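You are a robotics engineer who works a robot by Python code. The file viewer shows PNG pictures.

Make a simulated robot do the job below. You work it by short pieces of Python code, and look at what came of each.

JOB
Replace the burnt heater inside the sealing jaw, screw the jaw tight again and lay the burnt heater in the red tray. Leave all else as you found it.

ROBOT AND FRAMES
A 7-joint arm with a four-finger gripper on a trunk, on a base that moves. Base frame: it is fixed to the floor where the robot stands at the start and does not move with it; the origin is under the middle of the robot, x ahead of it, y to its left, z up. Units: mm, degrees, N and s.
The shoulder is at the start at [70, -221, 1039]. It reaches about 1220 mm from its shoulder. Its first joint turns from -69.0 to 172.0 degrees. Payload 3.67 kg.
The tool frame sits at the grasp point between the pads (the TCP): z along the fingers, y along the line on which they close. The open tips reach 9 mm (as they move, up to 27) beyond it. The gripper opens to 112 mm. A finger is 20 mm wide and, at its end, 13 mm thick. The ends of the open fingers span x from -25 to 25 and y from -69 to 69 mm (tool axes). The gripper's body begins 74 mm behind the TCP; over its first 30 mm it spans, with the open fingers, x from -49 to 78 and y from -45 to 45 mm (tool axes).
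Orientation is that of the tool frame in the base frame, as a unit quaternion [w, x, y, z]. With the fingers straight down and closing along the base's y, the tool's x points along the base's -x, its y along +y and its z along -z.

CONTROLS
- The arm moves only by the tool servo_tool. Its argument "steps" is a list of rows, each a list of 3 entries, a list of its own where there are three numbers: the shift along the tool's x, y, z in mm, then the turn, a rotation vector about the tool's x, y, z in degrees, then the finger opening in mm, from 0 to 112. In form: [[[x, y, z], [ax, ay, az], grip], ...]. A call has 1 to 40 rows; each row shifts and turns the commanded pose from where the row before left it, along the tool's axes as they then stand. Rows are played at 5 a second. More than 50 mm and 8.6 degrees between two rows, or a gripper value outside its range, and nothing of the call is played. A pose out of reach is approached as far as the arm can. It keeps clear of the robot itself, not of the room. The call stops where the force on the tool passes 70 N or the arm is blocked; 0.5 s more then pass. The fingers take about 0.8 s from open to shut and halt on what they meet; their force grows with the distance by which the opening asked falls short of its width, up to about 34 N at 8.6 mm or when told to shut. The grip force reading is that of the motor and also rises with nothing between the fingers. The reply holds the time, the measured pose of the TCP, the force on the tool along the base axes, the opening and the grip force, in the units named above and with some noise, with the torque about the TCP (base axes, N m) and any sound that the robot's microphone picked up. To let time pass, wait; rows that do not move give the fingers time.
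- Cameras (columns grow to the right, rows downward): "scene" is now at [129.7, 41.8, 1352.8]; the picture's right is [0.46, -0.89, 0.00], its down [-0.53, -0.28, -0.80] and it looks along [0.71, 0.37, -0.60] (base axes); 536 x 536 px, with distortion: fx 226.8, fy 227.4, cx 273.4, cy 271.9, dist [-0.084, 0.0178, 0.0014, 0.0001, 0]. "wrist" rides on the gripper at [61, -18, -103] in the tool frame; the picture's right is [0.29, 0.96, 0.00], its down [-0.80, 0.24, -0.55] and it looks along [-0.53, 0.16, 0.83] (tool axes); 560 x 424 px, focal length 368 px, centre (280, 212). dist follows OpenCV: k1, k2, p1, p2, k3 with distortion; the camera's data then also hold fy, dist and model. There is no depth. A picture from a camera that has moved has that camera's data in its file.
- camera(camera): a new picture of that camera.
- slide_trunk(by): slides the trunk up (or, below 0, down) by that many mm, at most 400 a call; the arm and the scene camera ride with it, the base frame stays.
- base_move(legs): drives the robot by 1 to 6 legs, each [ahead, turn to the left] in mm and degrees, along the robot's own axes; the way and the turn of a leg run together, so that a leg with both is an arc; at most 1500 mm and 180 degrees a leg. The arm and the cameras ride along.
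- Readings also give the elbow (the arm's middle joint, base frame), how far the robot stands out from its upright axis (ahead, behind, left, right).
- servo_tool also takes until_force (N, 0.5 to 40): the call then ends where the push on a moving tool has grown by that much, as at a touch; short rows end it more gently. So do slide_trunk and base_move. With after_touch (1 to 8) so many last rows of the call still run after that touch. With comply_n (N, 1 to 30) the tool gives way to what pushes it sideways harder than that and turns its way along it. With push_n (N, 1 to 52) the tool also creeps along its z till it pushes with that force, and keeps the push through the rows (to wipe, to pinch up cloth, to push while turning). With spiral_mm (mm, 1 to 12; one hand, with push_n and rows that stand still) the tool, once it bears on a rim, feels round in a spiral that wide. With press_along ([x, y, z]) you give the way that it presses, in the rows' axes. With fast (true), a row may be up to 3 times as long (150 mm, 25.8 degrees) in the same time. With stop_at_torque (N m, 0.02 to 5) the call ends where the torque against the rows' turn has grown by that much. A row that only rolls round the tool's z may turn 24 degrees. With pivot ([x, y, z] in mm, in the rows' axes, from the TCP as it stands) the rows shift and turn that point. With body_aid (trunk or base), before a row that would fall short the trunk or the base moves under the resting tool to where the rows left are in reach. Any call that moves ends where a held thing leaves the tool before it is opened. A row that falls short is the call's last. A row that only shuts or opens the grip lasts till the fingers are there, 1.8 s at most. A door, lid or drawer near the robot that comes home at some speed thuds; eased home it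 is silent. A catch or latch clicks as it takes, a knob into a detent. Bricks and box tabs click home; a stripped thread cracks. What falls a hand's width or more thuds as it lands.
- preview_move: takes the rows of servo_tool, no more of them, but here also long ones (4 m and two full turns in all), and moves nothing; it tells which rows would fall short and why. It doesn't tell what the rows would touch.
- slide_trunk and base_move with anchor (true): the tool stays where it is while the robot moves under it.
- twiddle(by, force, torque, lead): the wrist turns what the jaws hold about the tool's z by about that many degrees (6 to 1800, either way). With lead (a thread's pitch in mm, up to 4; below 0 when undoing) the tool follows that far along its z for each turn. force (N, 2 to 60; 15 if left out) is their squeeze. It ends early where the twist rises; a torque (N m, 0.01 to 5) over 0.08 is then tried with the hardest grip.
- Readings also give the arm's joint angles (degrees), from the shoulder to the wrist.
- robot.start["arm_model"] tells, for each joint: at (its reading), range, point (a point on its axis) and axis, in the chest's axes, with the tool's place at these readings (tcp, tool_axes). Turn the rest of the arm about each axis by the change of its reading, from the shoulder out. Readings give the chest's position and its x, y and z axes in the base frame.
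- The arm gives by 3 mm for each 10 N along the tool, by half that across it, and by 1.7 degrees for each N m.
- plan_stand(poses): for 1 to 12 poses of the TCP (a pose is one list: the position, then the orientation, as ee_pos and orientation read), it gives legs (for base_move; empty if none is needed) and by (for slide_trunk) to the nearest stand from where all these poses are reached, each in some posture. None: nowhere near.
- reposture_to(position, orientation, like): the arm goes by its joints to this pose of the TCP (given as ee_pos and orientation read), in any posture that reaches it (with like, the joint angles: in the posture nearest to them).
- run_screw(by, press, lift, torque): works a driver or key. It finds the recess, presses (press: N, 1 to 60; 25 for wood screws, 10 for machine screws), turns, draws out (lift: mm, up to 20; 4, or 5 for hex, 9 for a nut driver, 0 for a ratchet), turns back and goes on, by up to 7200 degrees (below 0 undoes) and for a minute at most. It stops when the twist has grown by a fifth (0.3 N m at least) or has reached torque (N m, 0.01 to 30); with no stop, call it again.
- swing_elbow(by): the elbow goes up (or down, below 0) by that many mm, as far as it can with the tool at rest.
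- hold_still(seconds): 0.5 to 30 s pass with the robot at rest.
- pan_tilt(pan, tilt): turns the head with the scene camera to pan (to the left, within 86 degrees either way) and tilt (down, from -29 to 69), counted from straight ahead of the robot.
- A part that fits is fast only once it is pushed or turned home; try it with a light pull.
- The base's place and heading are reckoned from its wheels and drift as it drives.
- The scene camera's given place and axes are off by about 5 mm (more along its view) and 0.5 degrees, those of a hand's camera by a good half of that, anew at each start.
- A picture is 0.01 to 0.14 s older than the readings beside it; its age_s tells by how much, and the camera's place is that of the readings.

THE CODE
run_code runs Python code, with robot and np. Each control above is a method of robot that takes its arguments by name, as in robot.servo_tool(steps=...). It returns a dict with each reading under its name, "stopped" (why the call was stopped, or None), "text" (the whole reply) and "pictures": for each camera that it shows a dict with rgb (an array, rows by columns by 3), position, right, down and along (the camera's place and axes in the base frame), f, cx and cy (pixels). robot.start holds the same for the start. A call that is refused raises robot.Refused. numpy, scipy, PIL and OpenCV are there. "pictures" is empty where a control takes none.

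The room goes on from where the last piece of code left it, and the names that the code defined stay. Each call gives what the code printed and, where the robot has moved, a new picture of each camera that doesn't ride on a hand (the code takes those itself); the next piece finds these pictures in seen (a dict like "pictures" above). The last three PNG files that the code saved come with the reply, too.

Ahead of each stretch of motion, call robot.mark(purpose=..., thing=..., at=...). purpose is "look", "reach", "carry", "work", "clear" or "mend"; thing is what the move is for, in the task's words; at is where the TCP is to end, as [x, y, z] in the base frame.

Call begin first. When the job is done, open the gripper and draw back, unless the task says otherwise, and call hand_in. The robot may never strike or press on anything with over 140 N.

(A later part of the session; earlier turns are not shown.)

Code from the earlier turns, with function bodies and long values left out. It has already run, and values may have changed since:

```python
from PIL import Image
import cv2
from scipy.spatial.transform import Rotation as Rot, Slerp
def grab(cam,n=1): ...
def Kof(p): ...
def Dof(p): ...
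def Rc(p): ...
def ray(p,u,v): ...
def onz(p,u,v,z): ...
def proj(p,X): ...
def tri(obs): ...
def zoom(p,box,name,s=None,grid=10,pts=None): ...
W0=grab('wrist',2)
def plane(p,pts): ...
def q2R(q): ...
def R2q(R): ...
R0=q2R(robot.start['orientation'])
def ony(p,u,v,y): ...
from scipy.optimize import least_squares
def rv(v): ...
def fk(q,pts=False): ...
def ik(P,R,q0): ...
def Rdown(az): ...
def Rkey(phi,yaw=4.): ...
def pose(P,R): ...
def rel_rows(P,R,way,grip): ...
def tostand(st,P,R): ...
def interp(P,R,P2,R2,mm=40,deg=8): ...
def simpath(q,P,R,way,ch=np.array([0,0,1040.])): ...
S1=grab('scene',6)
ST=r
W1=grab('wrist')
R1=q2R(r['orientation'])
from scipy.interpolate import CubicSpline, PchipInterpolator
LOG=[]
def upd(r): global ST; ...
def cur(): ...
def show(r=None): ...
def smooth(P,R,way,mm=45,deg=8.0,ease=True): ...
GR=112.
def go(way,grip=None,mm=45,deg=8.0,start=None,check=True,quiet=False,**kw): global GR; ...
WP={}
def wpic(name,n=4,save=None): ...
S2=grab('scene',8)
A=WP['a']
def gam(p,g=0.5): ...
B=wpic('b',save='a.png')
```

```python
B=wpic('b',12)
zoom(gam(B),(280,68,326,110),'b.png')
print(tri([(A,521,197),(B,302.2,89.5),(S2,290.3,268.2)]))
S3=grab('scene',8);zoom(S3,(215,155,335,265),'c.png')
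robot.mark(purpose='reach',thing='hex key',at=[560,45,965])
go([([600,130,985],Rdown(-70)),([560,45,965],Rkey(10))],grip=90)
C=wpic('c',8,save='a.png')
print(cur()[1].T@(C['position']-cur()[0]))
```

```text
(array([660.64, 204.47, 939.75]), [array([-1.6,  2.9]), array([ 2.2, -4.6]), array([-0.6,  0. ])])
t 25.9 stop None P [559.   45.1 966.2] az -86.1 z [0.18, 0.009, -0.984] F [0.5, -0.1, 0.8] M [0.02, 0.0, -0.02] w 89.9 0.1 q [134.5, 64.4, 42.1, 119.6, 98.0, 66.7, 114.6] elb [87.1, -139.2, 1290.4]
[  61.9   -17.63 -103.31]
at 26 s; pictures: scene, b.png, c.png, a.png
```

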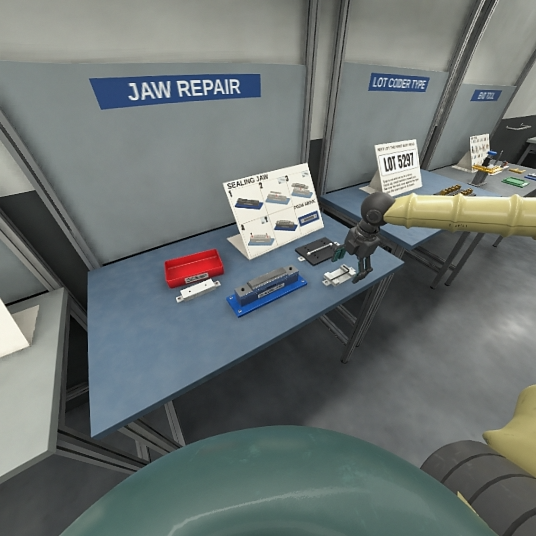

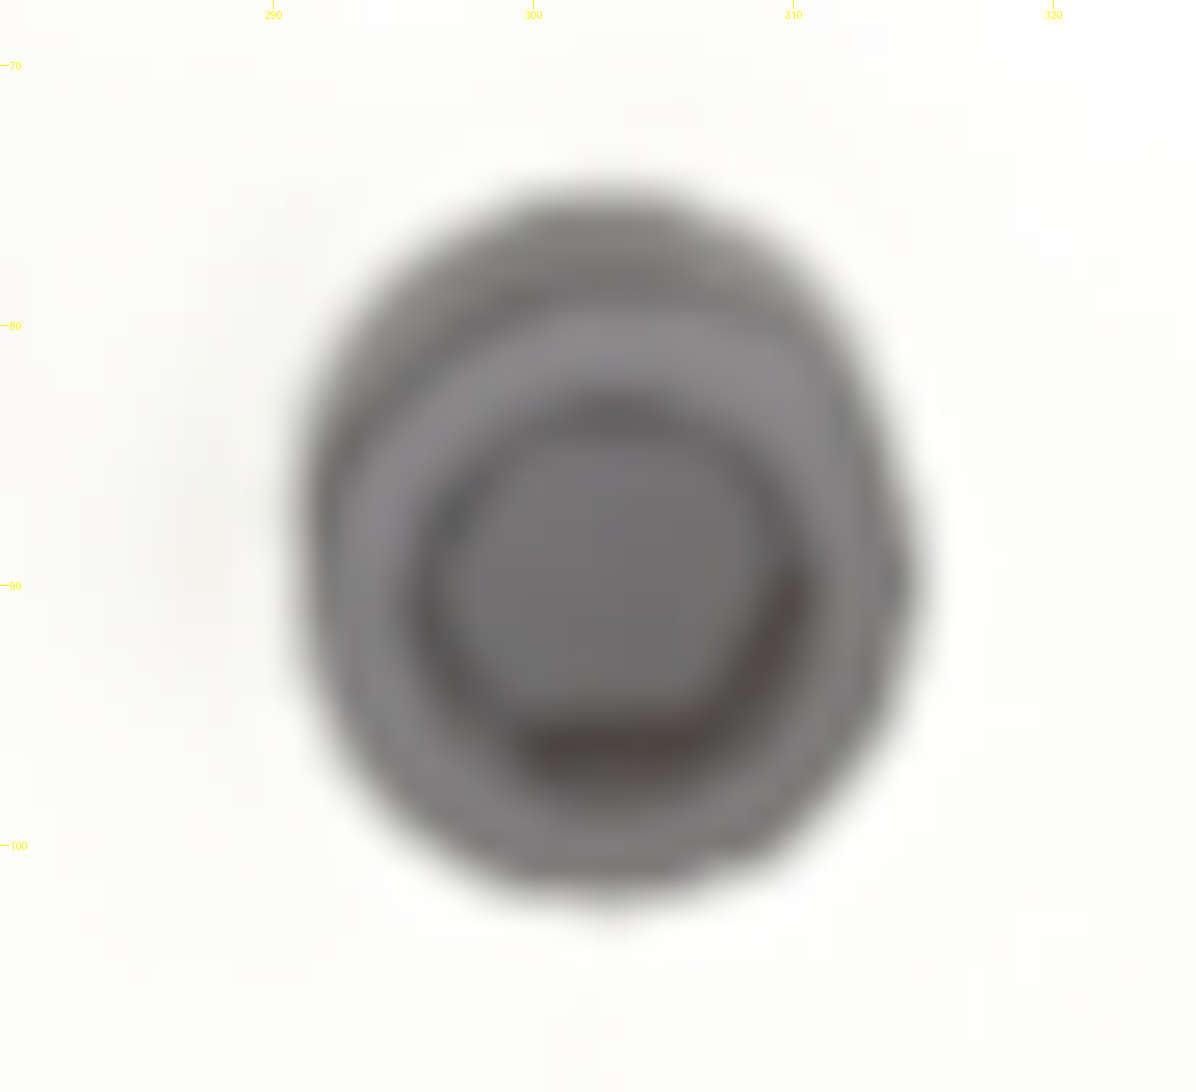

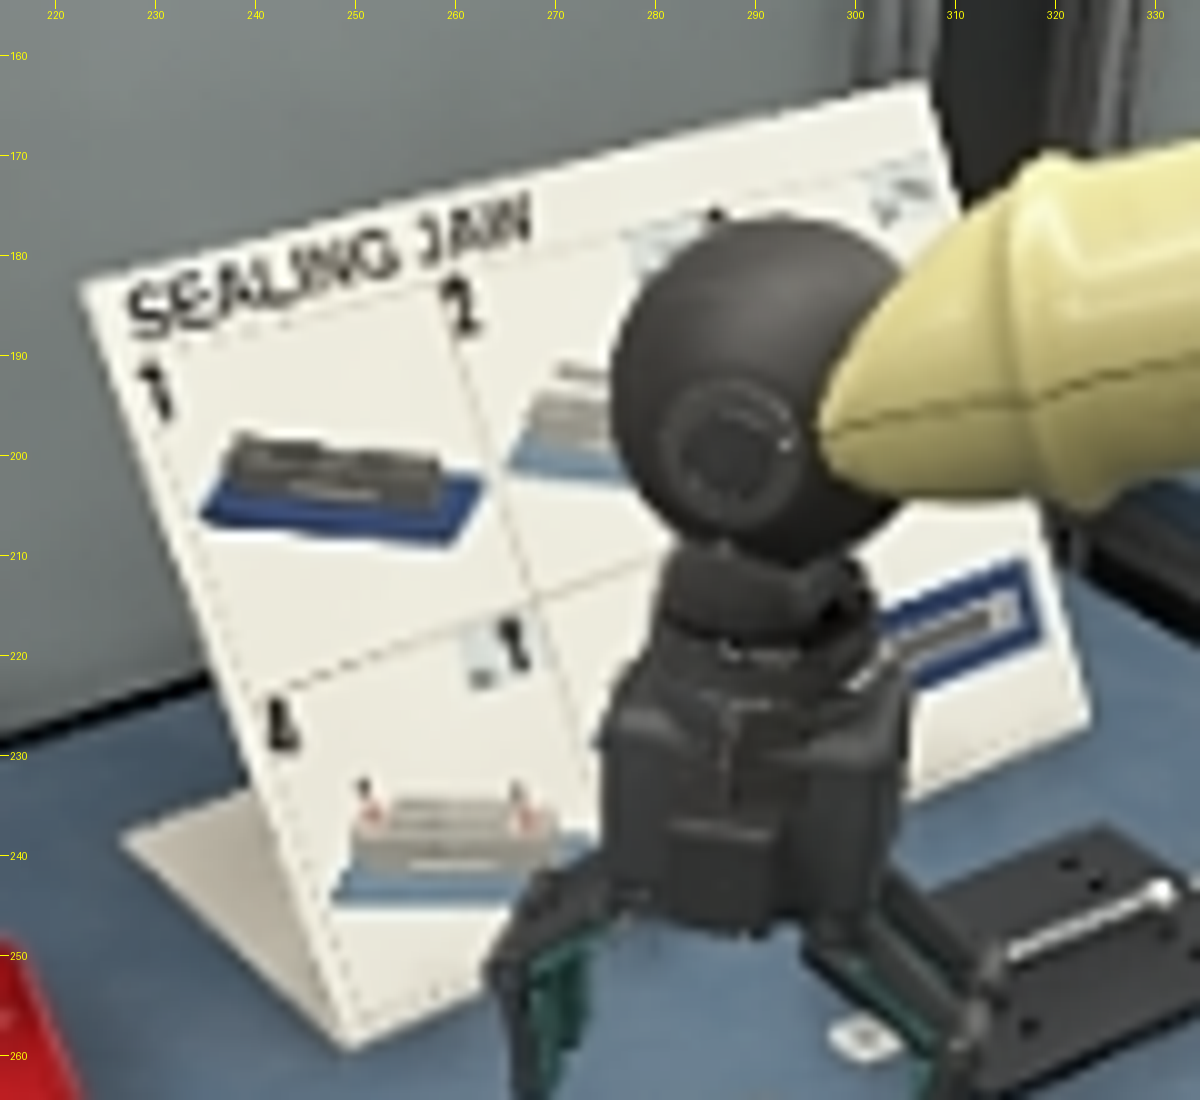

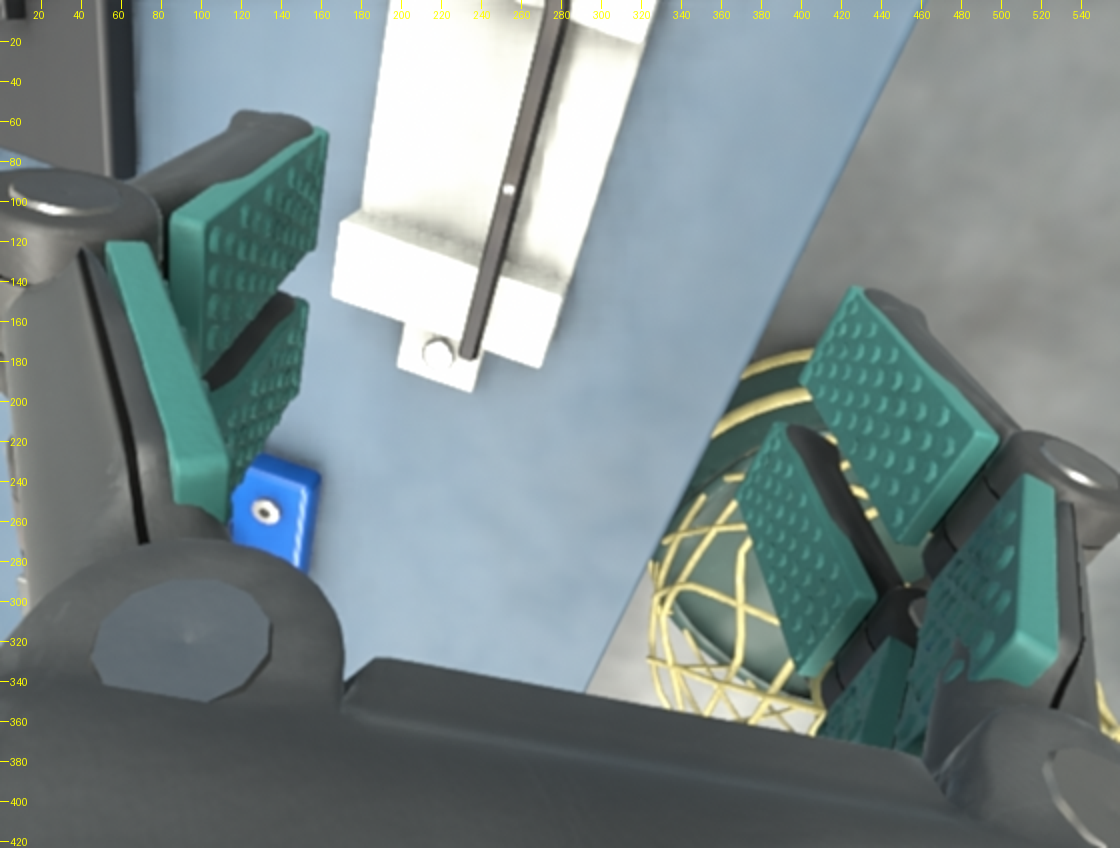

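```python
S4=grab('scene',16)
src=np.float32([[222.5,183],[307,162.5],[323.5,227],[249.5,259.5]]);dst=np.float32([[0,0],[1200,0],[1200,900],[0,900]])
Image.fromarray(cv2.warpPerspective(S4['rgb'],cv2.getPerspectiveTransform(src,dst),(1200,900),flags=cv2.INTER_CUBIC)).save('c.png')
zoom(C,(150,0,350,200),'a.png')
zoom(B,(470,0,560,110),'b.png')
print(tri([(B,381.3,80.5),(C,131.5,255)]))
print(tri([(B,537,69.5),(C,218.3,176)]))
print(tri([(B,519.5,97),(C,235,195)]))
print(tri([(B,508.5,61),(C,197.5,182.5)]))
print(tri([(S2,330.5,280),(C,233.3,177.5)]))
```

```text
(array([631.36, 170.9 , 892.77]), [array([ 0. , -0.3]), array([0.1, 0.2])])
(array([593.83,  93.44, 883.48]), [array([ 0. , -0.1]), array([0.1, 0.1])])
(array([581.12, 102.83, 880.71]), [array([ 0. , -0.2]), array([0.1, 0.2])])
(array([604.78, 105.1 , 880.88]), [array([ 0.2, -0.8]), array([0.4, 0.6])])
(array([582.51,  82.93, 895.13]), [array([-0.3, -0.3]), array([ 2.7, -0.3])])
at 26 s; pictures: c.png, a.png, b.png
```

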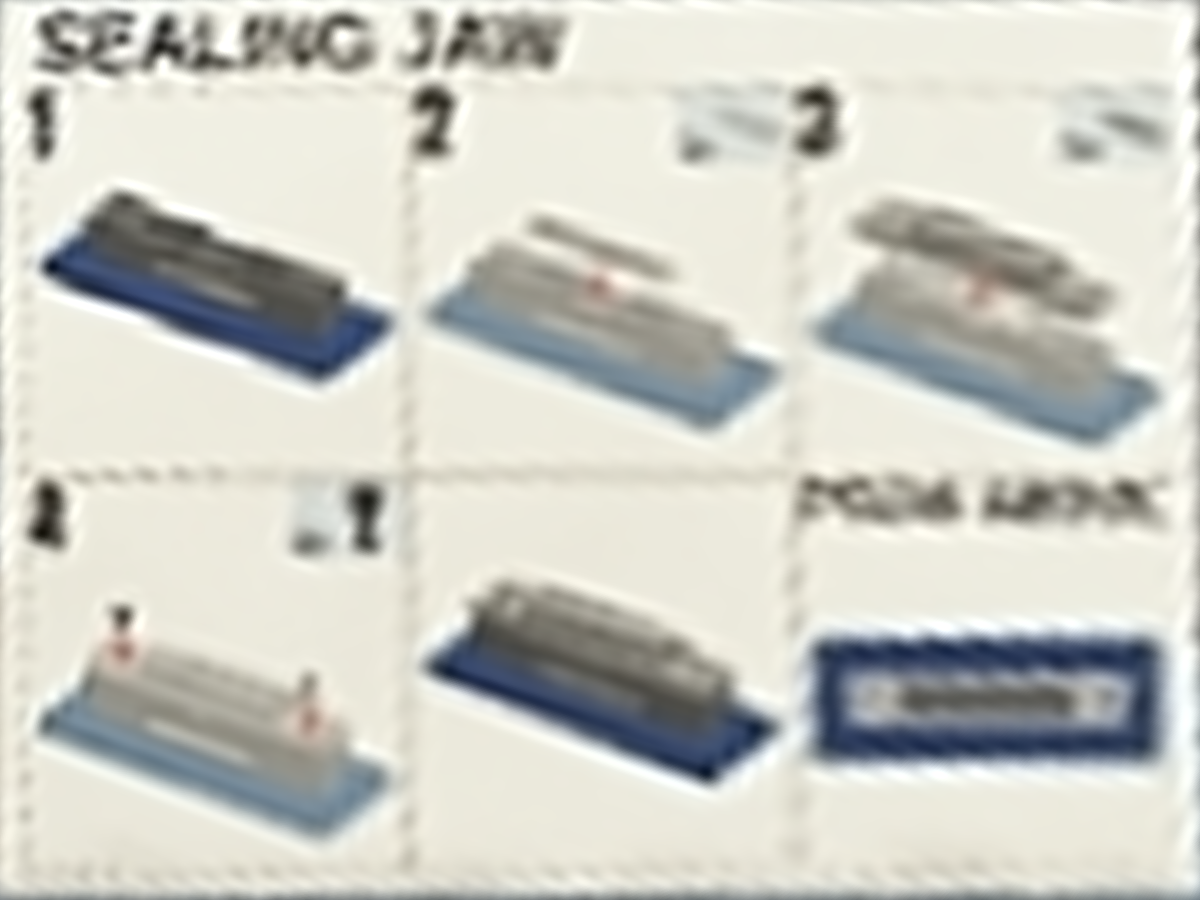

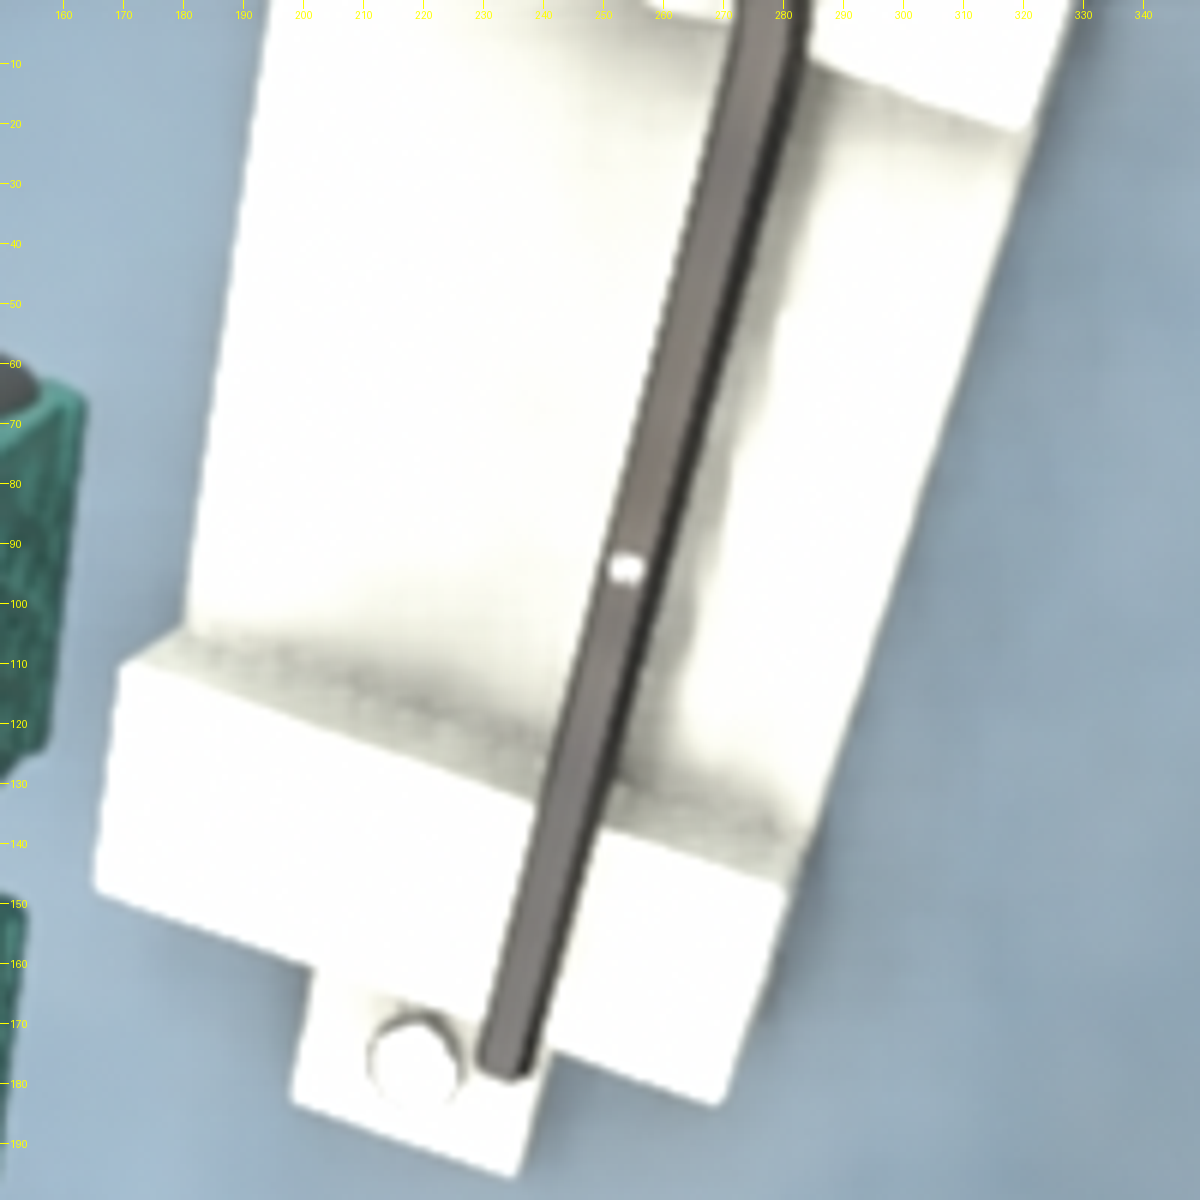

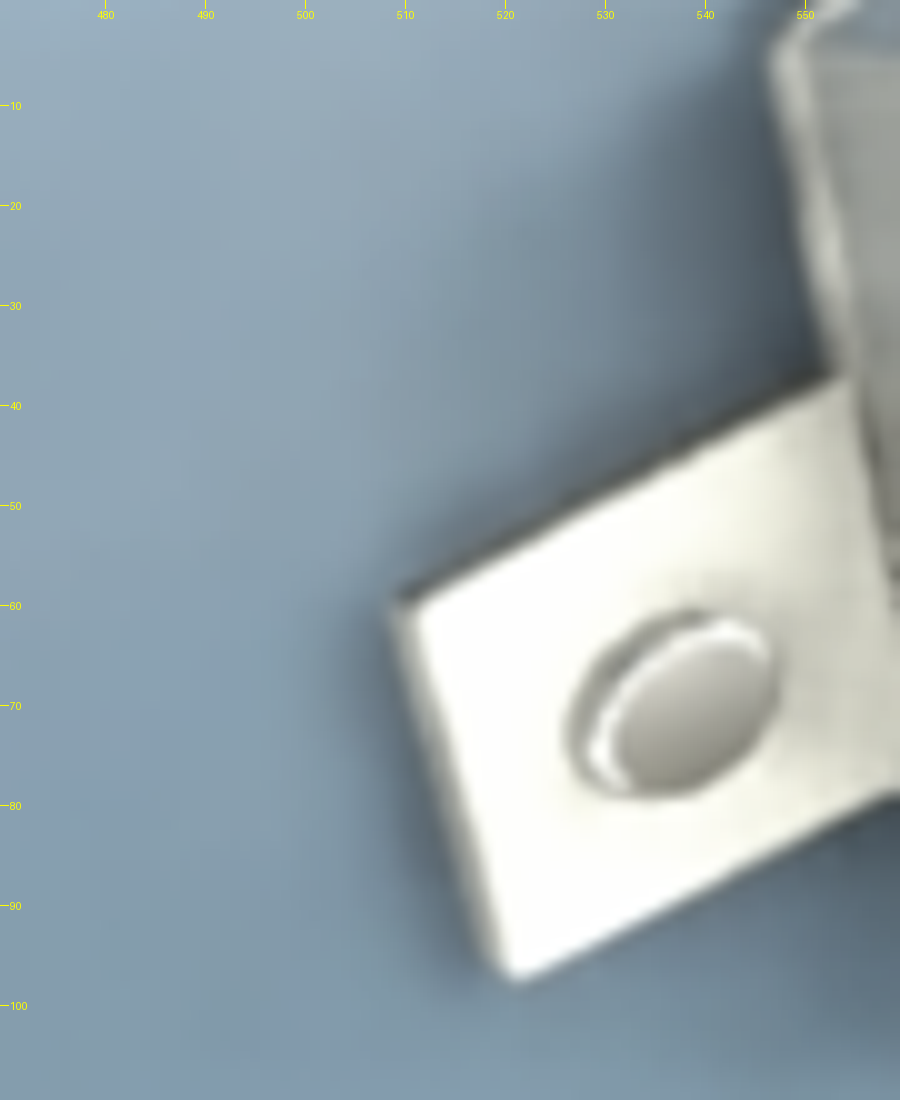

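```python
robot.mark(purpose='reach',thing='hex key',at=[532,22,945])
go([([532,22,945],Rkey(48,5))],grip=50)
D=wpic('d',8,save='a.png')
print(cur()[1].T@(D['position']-cur()[0]))
zoom(D,(170,0,370,200),'b.png')
```

```text
t 27.5 stop None P [532.6  22.9 945.4] az -85.1 z [0.737, 0.066, -0.673] F [0.6, -0.7, 0.2] M [0.0, 0.02, 0.0] w 50.0 0.1 q [134.9, 90.5, 39.2, 132.0, 65.6, 41.3, 118.0] elb [-84.2, -143.6, 1131.5]
[  60.55  -16.91 -104.8 ]
at 27 s; pictures: scene, a.png, b.png
```

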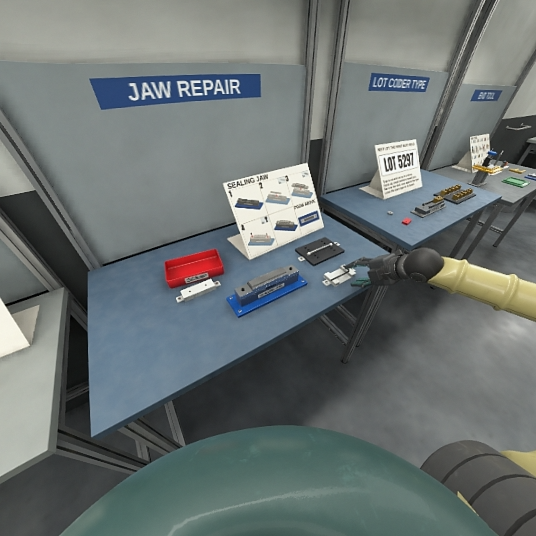

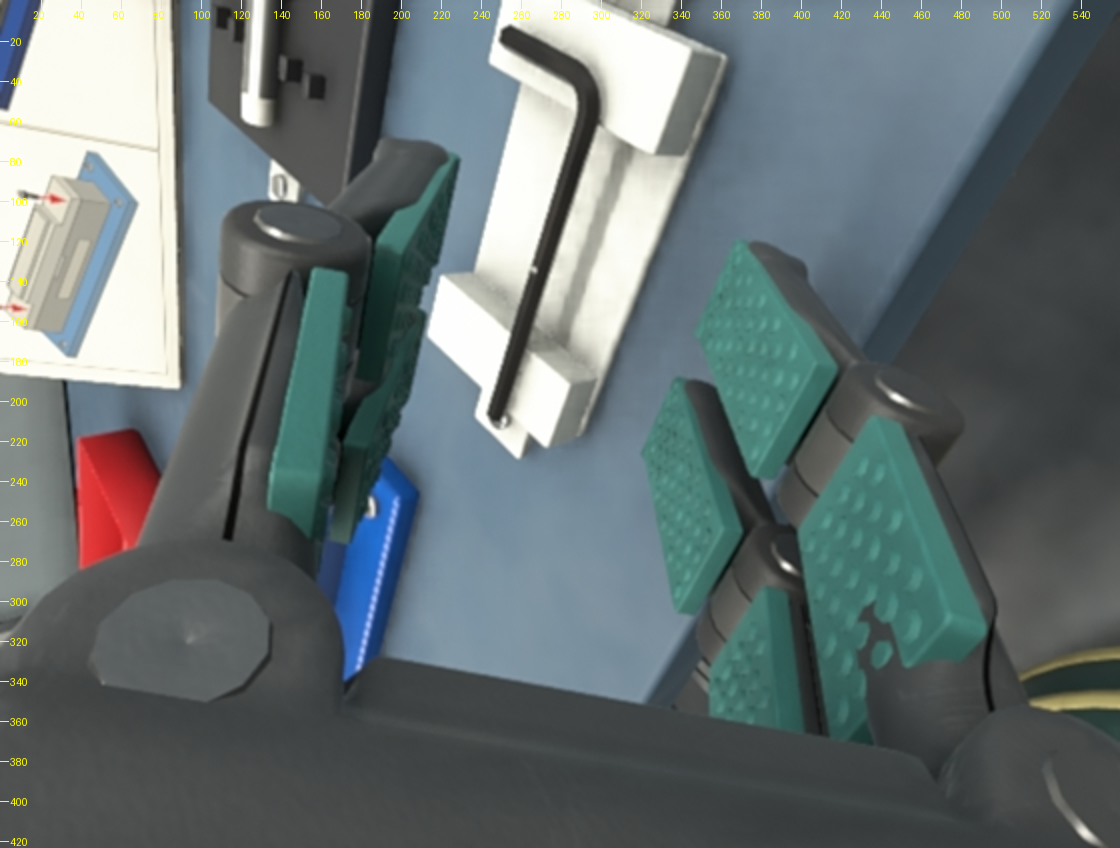

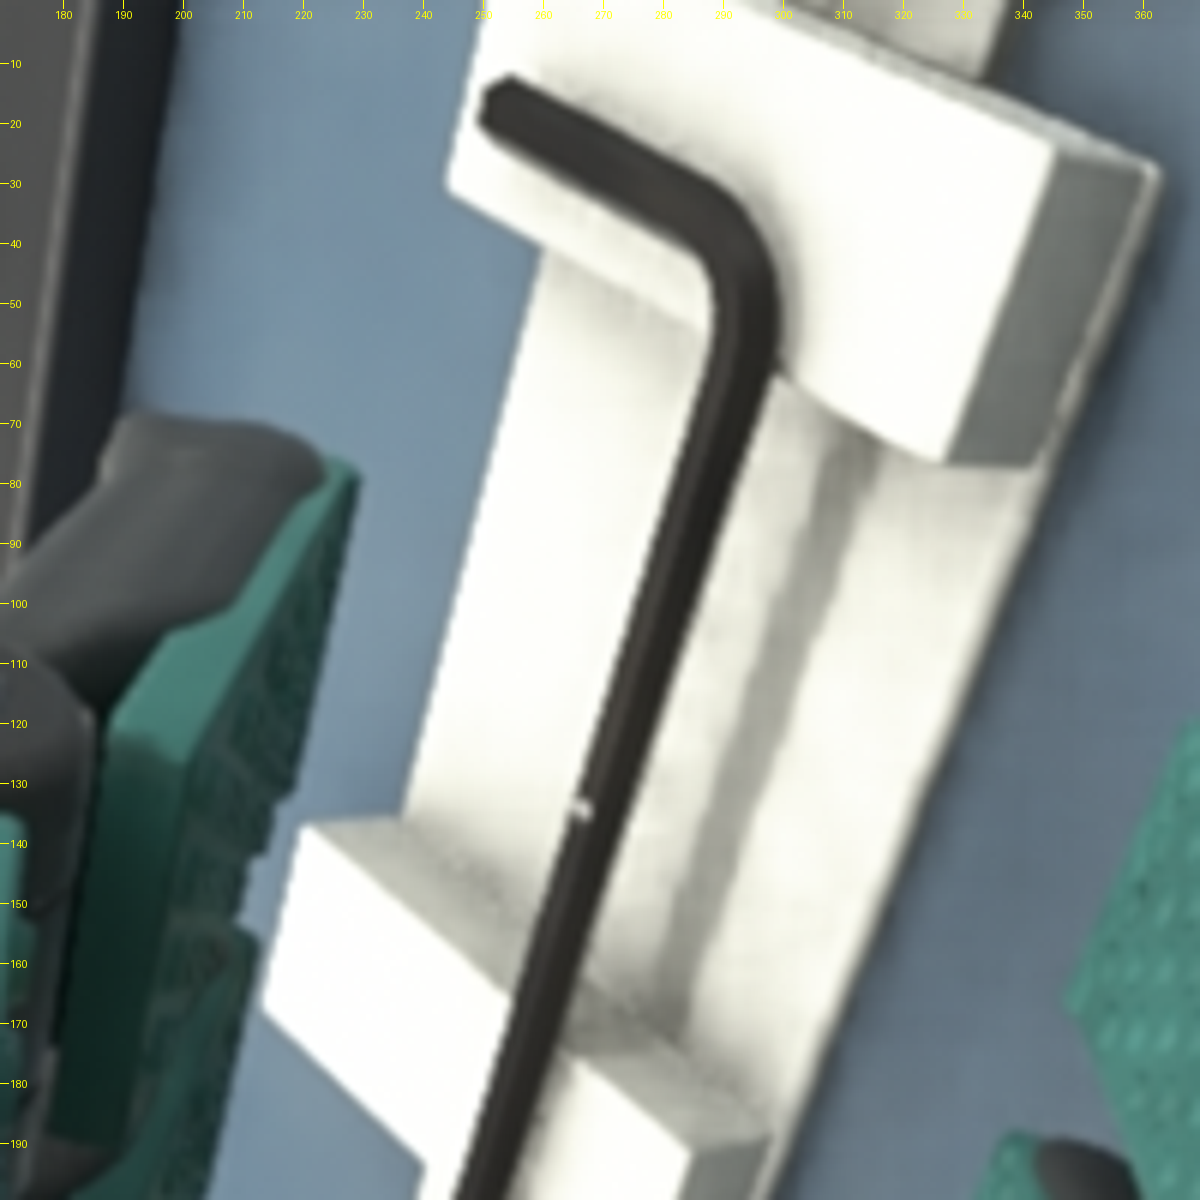

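```python
for n,a,b in [('dot',(253.7,94),(266.3,134.2)),('postL far in top',(169.3,110),(219.5,137)),('postL far in bottom',(180.5,104),(236.5,135.5)),('postL near in top',(280.8,147.5),(284.5,191.5)),('postL near in bot',(284,138.5),(298,188)),('postL far out top',(164.8,148),(212.7,167.5)),('postR near in top',(319.3,21.7),(326.7,77)),('end',(233.3,177.5),(246.8,208)),('tab',(235.3,195.7),(259.5,228.5))]:
    print(n,*tri([(C,*a),(D,*b)]))
```

```text
dot [586.89  35.78 899.99] [array([0. , 0.6]), array([ 0.1, -0.6])]
postL far in top [625.77  62.17 895.19] [array([0. , 0.5]), array([ 0.1, -0.5])]
postL far in bottom [624.99  61.64 883.  ] [array([0. , 0.2]), array([ 0. , -0.2])]
postL near in top [565.84  57.16 895.04] [array([0. , 0.9]), array([ 0.2, -0.9])]
postL near in bot [566.11  56.52 884.6 ] [array([0.1, 1.8]), array([ 0.4, -1.7])]
postL far out top [623.88  83.49 895.37] [array([0. , 0.2]), array([ 0.1, -0.2])]
postR near in top [571.04  -2.35 893.59] [array([-0.1,  0.6]), array([ 0.1, -0.6])]
end [583.35  82.59 897.91] [array([0.1, 0.7]), array([ 0.2, -0.7])]
tab [580.74 102.07 882.37] [array([-0., -0.]), array([ 0., -0.])]
at 27 s; pictures: none, as the robot has not moved
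```

```python
def tiles(items,name,r=16,s=9,cols=4):
    T=[]
    for p,u,v,*e in items:
        u0,v0=int(round(u)),int(round(v))
        zoom(p,(u0-r,v0-r,u0+r,v0+r),'/tmp/t.png',s=s,grid=5,pts=[(u,v)]+list(e));T.append(Image.open('/tmp/t.png').copy())
    w=2*r*s+4;rows=(len(T)+cols-1)//cols
    im=Image.new('RGB',(w*min(cols,len(T)),w*rows))
    for i,t in enumerate(T): im.paste(t,((i%cols)*w,(i//cols)*w))
    im.save(name)
tiles([(B,116,61),(B,114,124),(B,112,153),(B,109,201),(B,465,162),(B,433,208),(B,419,231),(B,395,268),(C,163.5,66),(C,157,124),(C,153,150),(C,148,195),(C,426,142),(C,399,189),(C,387,211),(C,367,249)],'a.png')
tiles([(D,229,79),(D,217,132),(D,212,156),(D,203,200),(D,368,119),(D,346,166),(D,337,188),(D,320,226),(D,417,184),(D,383,240),(D,370,262),(D,346,307)],'b.png')
```

```text
at 27 s; pictures: a.png, t.png, b.png
```

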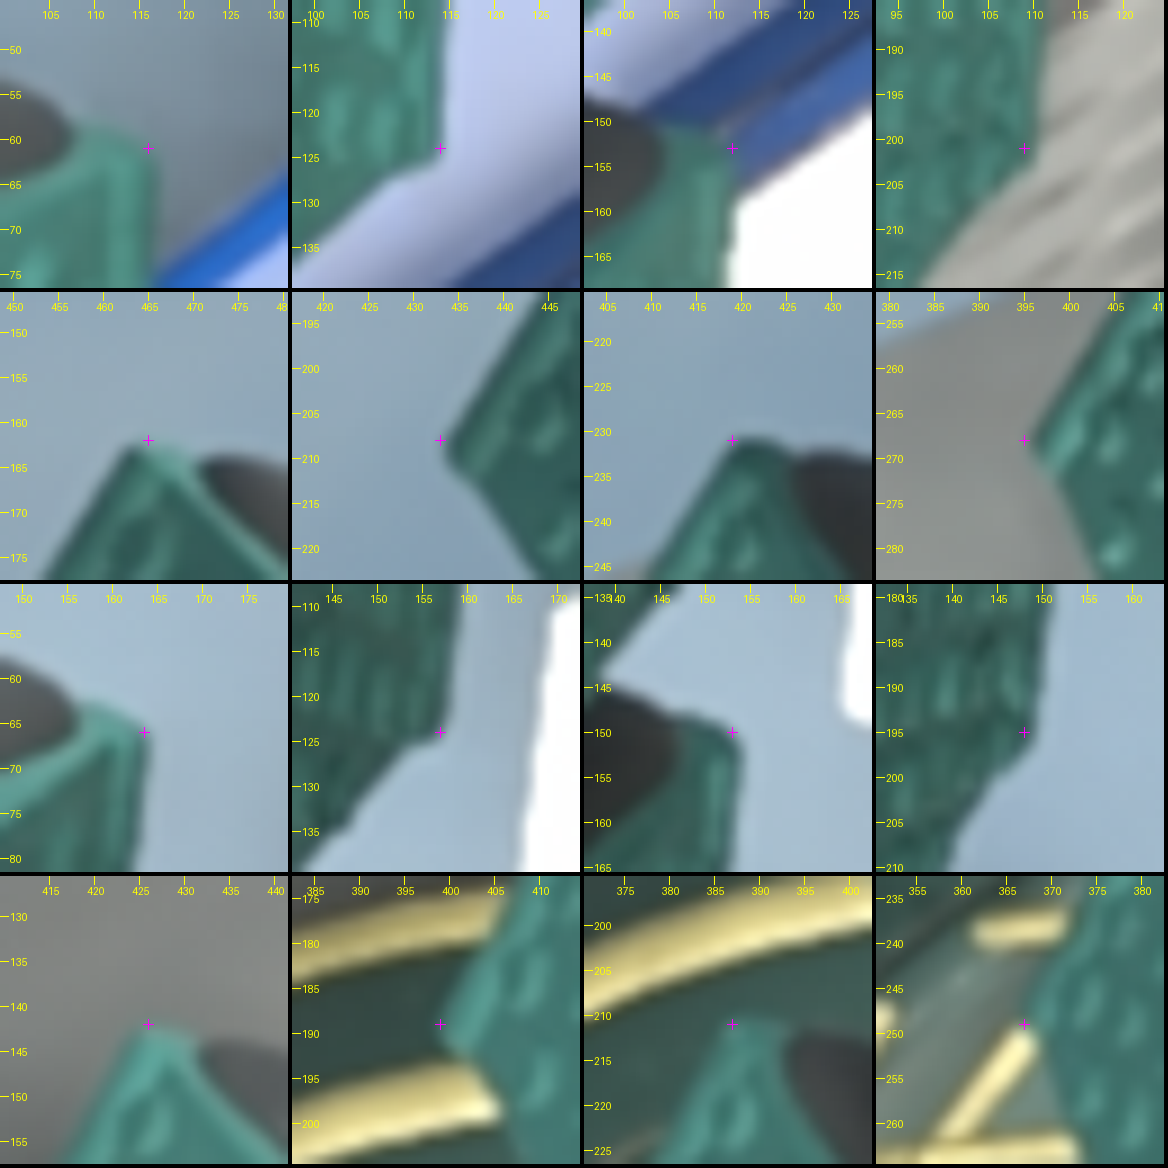

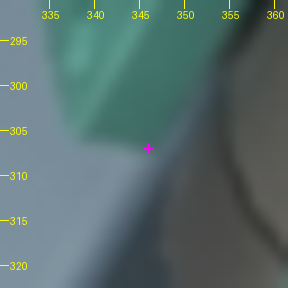

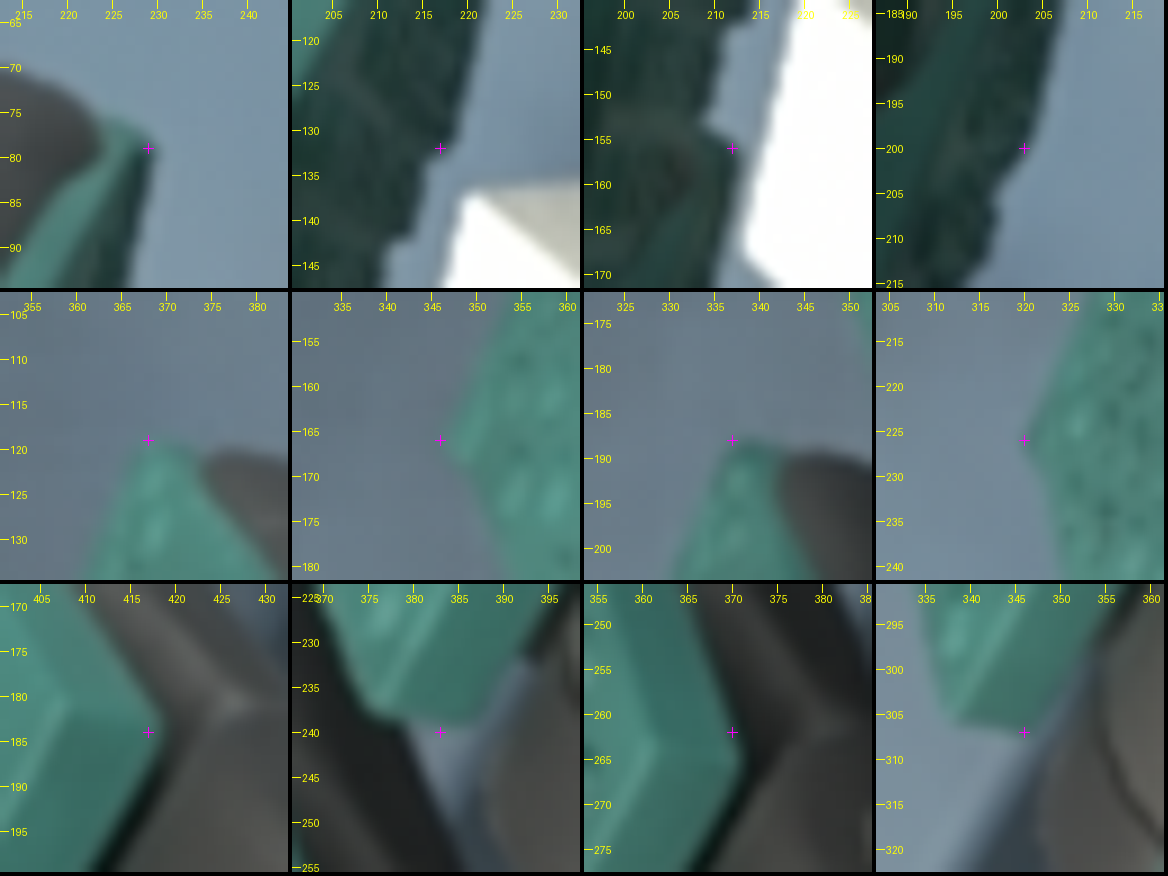

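```python
MP0=np.array([61,-18,-103.])
MR0=Rot.from_matrix([q2R(p['st']['orientation']).T@Rc(p) for p in (A,B,C,D)]+[R0.T@Rc(W0),R1.T@Rc(W1)]).mean().as_matrix()
print(np.round(MR0,4).tolist())
PAD={112:[(116.5,61),(114.3,124.5),(112,152),(109.8,202),(463.3,162.3),(433.3,208.7),(418.5,231.3),(395.7,268.3)],
89.9:[(164.2,65.8),(157.4,124.2),(154,150.5),(149,196),(424.7,142.3),(399,189.3),(386.5,211.3),(367,248.7)],
50:[(229.8,78.7),(218.5,131.5),(212.8,155.5),(203.5,200),(367.2,119.2),(346.3,166),(336.7,188),(319.8,226)]}
def pj(c): return np.array([280+368.1*c[...,0]/c[...,2],212+368.1*c[...,1]/c[...,2]]).T
def padres(x):
    mp=MP0+x[:3];mr=rv(x[3:6])@MR0;res=[]
    for (w,uv),z in zip(PAD.items(),x[6:9]):
        X=np.array([[xx,s*(w/2+x[9]),z] for s in(-1,1) for xx in (15+x[10],15-x[10],-15+x[10],-15-x[10])])
        res+=list((pj((X-mp)@mr)-uv).ravel())
    return np.r_[res,(x[6]-9)*2,x[3:6]/0.6]
s=least_squares(padres,np.r_[np.zeros(6),9,16,24,0,10]);print(s.x,np.std(s.fun))
XP=s.x
def toolpose(p,src):
    if src=='cam':
        R=Rot.from_matrix(Rc(p)@MR0.T).as_matrix();return p['position']-R@MP0,R
    return np.array(p['st']['ee_pos']),q2R(p['st']['orientation'])
OBS={'bolt2n':[('b',381.3,80.5),('c',131.5,255)],'tabb':[('b',538,70.5),('c',218.3,176.8)],'tab1':[('b',521,97.5),('c',235.3,195.7),('d',259.5,228.5)],'tab2':[('b',510,61),('c',197.5,182.8)],
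'dot':[('c',253.7,94),('d',266.3,134.2)],'p1':[('c',169.3,110),('d',219.5,137)],'p2':[('c',180.5,104),('d',236.5,135.5)],'p3':[('c',280.8,147.5),('d',284.5,191.5)],'p4':[('c',164.8,148),('d',212.7,167.5)],'p5':[('c',319.3,21.7),('d',326.7,77)],'end':[('c',233.3,177.5),('d',246.8,208)],
's2':[('a',521,197),('b',302.9,90.5)]}
def fix(p,x,src):
    P,R=toolpose(p,src);q=dict(p);M=R@rv(x[3:6])@MR0
    q['position']=P+R@(MP0+x[:3]);q['right'],q['down'],q['along']=M.T;return q
for src in ('cam','ee'):
  for x in (np.zeros(6),XP):
    print(src,x[:6])
    for k,o in OBS.items(): print('  ',k,*tri([(fix(WP[n],x,src),u,v) for n,u,v in o]))
```

```text
[[0.288, -0.7976, -0.5301], [0.9576, 0.2396, 0.1597], [-0.0004, -0.5536, 0.8328]]
[-1.51  0.11  0.32 -0.04 -0.03  0.23  9.   17.9  25.73  0.2   9.85] 0.4590988267764176
cam [0. 0. 0. 0. 0. 0.]
   bolt2n [631.36 170.9  892.77] [array([ 0.1, -0.4]), array([0.2, 0.2])]
   tabb [593.51  93.44 884.37] [array([ 0.1, -0.2]), array([0.1, 0.1])]
   tab1 [580.93 102.54 881.83] [array([ 0.2, -0.1]), array([-0.3,  0. ]), array([0.2, 0.1])]
   tab2 [604.65 104.74 881.64] [array([ 0.2, -0.6]), array([0.3, 0.4])]
   dot [586.89  35.79 899.99] [array([0. , 0.6]), array([ 0.1, -0.6])]
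   p1 [625.76  62.18 895.19] [array([0. , 0.5]), array([ 0.1, -0.4])]
   p2 [624.99  61.65 883.  ] [array([0. , 0.2]), array([ 0. , -0.2])]
   p3 [565.84  57.17 895.04] [array([0. , 0.9]), array([ 0.2, -0.9])]
   p4 [623.87  83.5  895.37] [array([0. , 0.3]), array([ 0.1, -0.2])]
   p5 [571.04  -2.34 893.58] [array([-0.1,  0.6]), array([ 0.1, -0.6])]
   end [583.35  82.6  897.91] [array([0.1, 0.8]), array([ 0.2, -0.7])]
   s2 [661.24 206.   941.08] [array([-1.5,  2.4]), array([-2.3, -4.2])]
cam [-1.51  0.11  0.32 -0.04 -0.03  0.23]
   bolt2n [630.93 171.91 893.54] [array([ 0.3, -1.8]), array([0.8, 1.1])]
   tabb [592.91  94.95 885.08] [array([ 0.5, -1.6]), array([0.8, 1.2])]
   tab1 [580.54 103.97 882.52] [array([ 0.7, -1.6]), array([0.3, 0.8]), array([0.3, 0.6])]
   tab2 [604.04 106.16 882.37] [array([ 0.7, -2. ]), array([1. , 1.4])]
   dot [586.74  37.28 900.12] [array([0. , 0.7]), array([ 0.1, -0.6])]
   p1 [625.59  63.49 895.39] [array([0.1, 0.7]), array([ 0.1, -0.5])]
   p2 [624.8   62.99 883.23] [array([0. , 0.3]), array([ 0.1, -0.3])]
   p3 [565.82  58.71 895.23] [array([0., 1.]), array([ 0.2, -0.9])]
   p4 [623.77  84.76 895.62] [array([0. , 0.4]), array([ 0.1, -0.3])]
   p5 [570.79  -0.71 893.67] [array([-0.1,  0.6]), array([ 0.1, -0.6])]
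   end [583.37  84.01 898.15] [array([0.1, 0.9]), array([ 0.2, -0.8])]
   s2 [659.71 206.99 942.12] [array([-1. ,  1.6]), array([-1.6, -2.8])]
ee [0. 0. 0. 0. 0. 0.]
   bolt2n [632.16 171.35 892.83] [array([-0. ,  0.2]), array([-0.1, -0.2])]
   tabb [594.37  93.94 884.51] [array([-0.2,  0.5]), array([-0.2, -0.3])]
   tab1 [582.01 102.68 881.81] [array([ 0.4, -0.2]), array([-0.6, -1.1]), array([0.1, 1.4])]
   tab2 [605.49 105.24 881.76] [array([-0.,  0.]), array([-0., -0.])]
   dot [587.65  35.74 900.56] [array([-0. , -1.1]), array([-0.2,  0.9])]
   p1 [626.41  62.1  895.6 ] [array([-0.1, -1. ]), array([-0.2,  0.8])]
   p2 [625.64  61.57 883.47] [array([-0.1, -1.2]), array([-0.2,  1. ])]
   p3 [566.76  56.98 895.65] [array([-0. , -0.6]), array([-0.2,  0.6])]
   p4 [624.52  83.29 895.81] [array([-0.1, -1.1]), array([-0.2,  0.9])]
   p5 [571.83  -2.2  894.35] [array([ 0.1, -1.3]), array([-0.2,  1.2])]
   end [584.18  82.3  898.46] [array([-0. , -0.7]), array([-0.2,  0.6])]
   s2 [662.38 206.21 942.32] [array([-1.3,  2.1]), array([-2.1, -3.7])]
ee [-1.51  0.11  0.32 -0.04 -0.03  0.23]
   bolt2n [631.72 172.37 893.59] [array([ 0.2, -1.2]), array([0.5, 0.7])]
   tabb [593.77  95.45 885.21] [array([ 0.3, -0.9]), array([0.5, 0.7])]
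   tab1 [581.62 104.11 882.5 ] [array([ 1. , -1.8]), array([-0.1, -0.3]), array([0.2, 1.9])]
   tab2 [604.88 106.66 882.49] [array([ 0.4, -1.4]), array([0.7, 1. ])]
   dot [587.51  37.23 900.69] [array([-0., -1.]), array([-0.2,  0.9])]
   p1 [626.23  63.41 895.8 ] [array([-0.1, -0.8]), array([-0.1,  0.7])]
   p2 [625.46  62.92 883.69] [array([-0.1, -1.1]), array([-0.2,  0.9])]
   p3 [566.74  58.52 895.83] [array([-0. , -0.6]), array([-0.1,  0.5])]
   p4 [624.42  84.56 896.05] [array([-0.1, -1. ]), array([-0.2,  0.8])]
   p5 [571.58  -0.56 894.43] [array([ 0.1, -1.3]), array([-0.2,  1.2])]
   end [584.2   83.71 898.69] [array([-0. , -0.6]), array([-0.1,  0.5])]
   s2 [660.85 207.21 943.37] [array([-0.8,  1.3]), array([-1.3, -2.3])]
at 27 s; pictures: none, as the robot has not moved
```

```python
MP=MP0+XP[:3];MR=rv(XP[3:6])@MR0
TC=dict(position=MP,right=MR[:,0],down=MR[:,1],along=MR[:,2],f=368.1,cx=280,cy=212)  # camera in the tool frame
def onplane(p,u,v,ax,val):
    d=ray(p,u,v);o=np.array(p['position']);return o+d*(val-o[ax])/d[ax]
for uv in [(191,68),(215,71),(186,79),(165,95),(110,115),(125,102),(147,110)]: print(uv,onplane(TC,*uv,0,23.5))
def F(p,src='ee'): return fix(p,XP,src)
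print([onz(F(D),*uv,898.3) for uv in [(252,17),(285,35.5),(292,62),(267.5,135)]])
KEY=np.array([587.9,30.6,898.3]);RK=Rkey(30,4.1)
robot.mark(purpose='reach',thing='hex key',at=list(KEY-RK[:,2]*21))
go([(KEY-RK[:,2]*34,RK)],grip=12)
E=wpic('e',8,save='a.png')
zoom(E,(180,0,380,230),'b.png',pts=proj(F(E),[[587.5,37.2,900.7],[584.2,83.7,898.7],[566.74,58.5,895.8],[571.6,-0.56,895],[626.2,63.4,895.8]]))
```

```text
(191, 68) [ 23.5  -38.67  28.64]
(215, 71) [ 23.5  -31.16  33.77]
(186, 79) [ 23.5  -37.52  15.21]
(165, 95) [ 23.5  -39.16  -3.54]
(110, 115) [ 23.5  -45.51 -24.75]
(125, 102) [ 23.5  -45.49 -15.53]
(147, 110) [ 23.5  -40.02 -16.66]
[array([624.05,  -5.65, 898.3 ]), array([599.32,  -6.92, 898.3 ]), array([589.97,   0.97, 898.3 ]), array([588.79,  38.13, 898.3 ])]
t 29.4 stop None P [569.   26.2 926.4] az -85.8 z [0.505, 0.036, -0.862] F [-0.3, -0.1, 0.2] M [0.02, -0.02, 0.0] w 12.0 0.0 q [133.1, 74.1, 38.6, 124.7, 78.9, 48.6, 119.0] elb [23.8, -153.2, 1232.0]
at 29 s; pictures: scene, a.png, b.png
```

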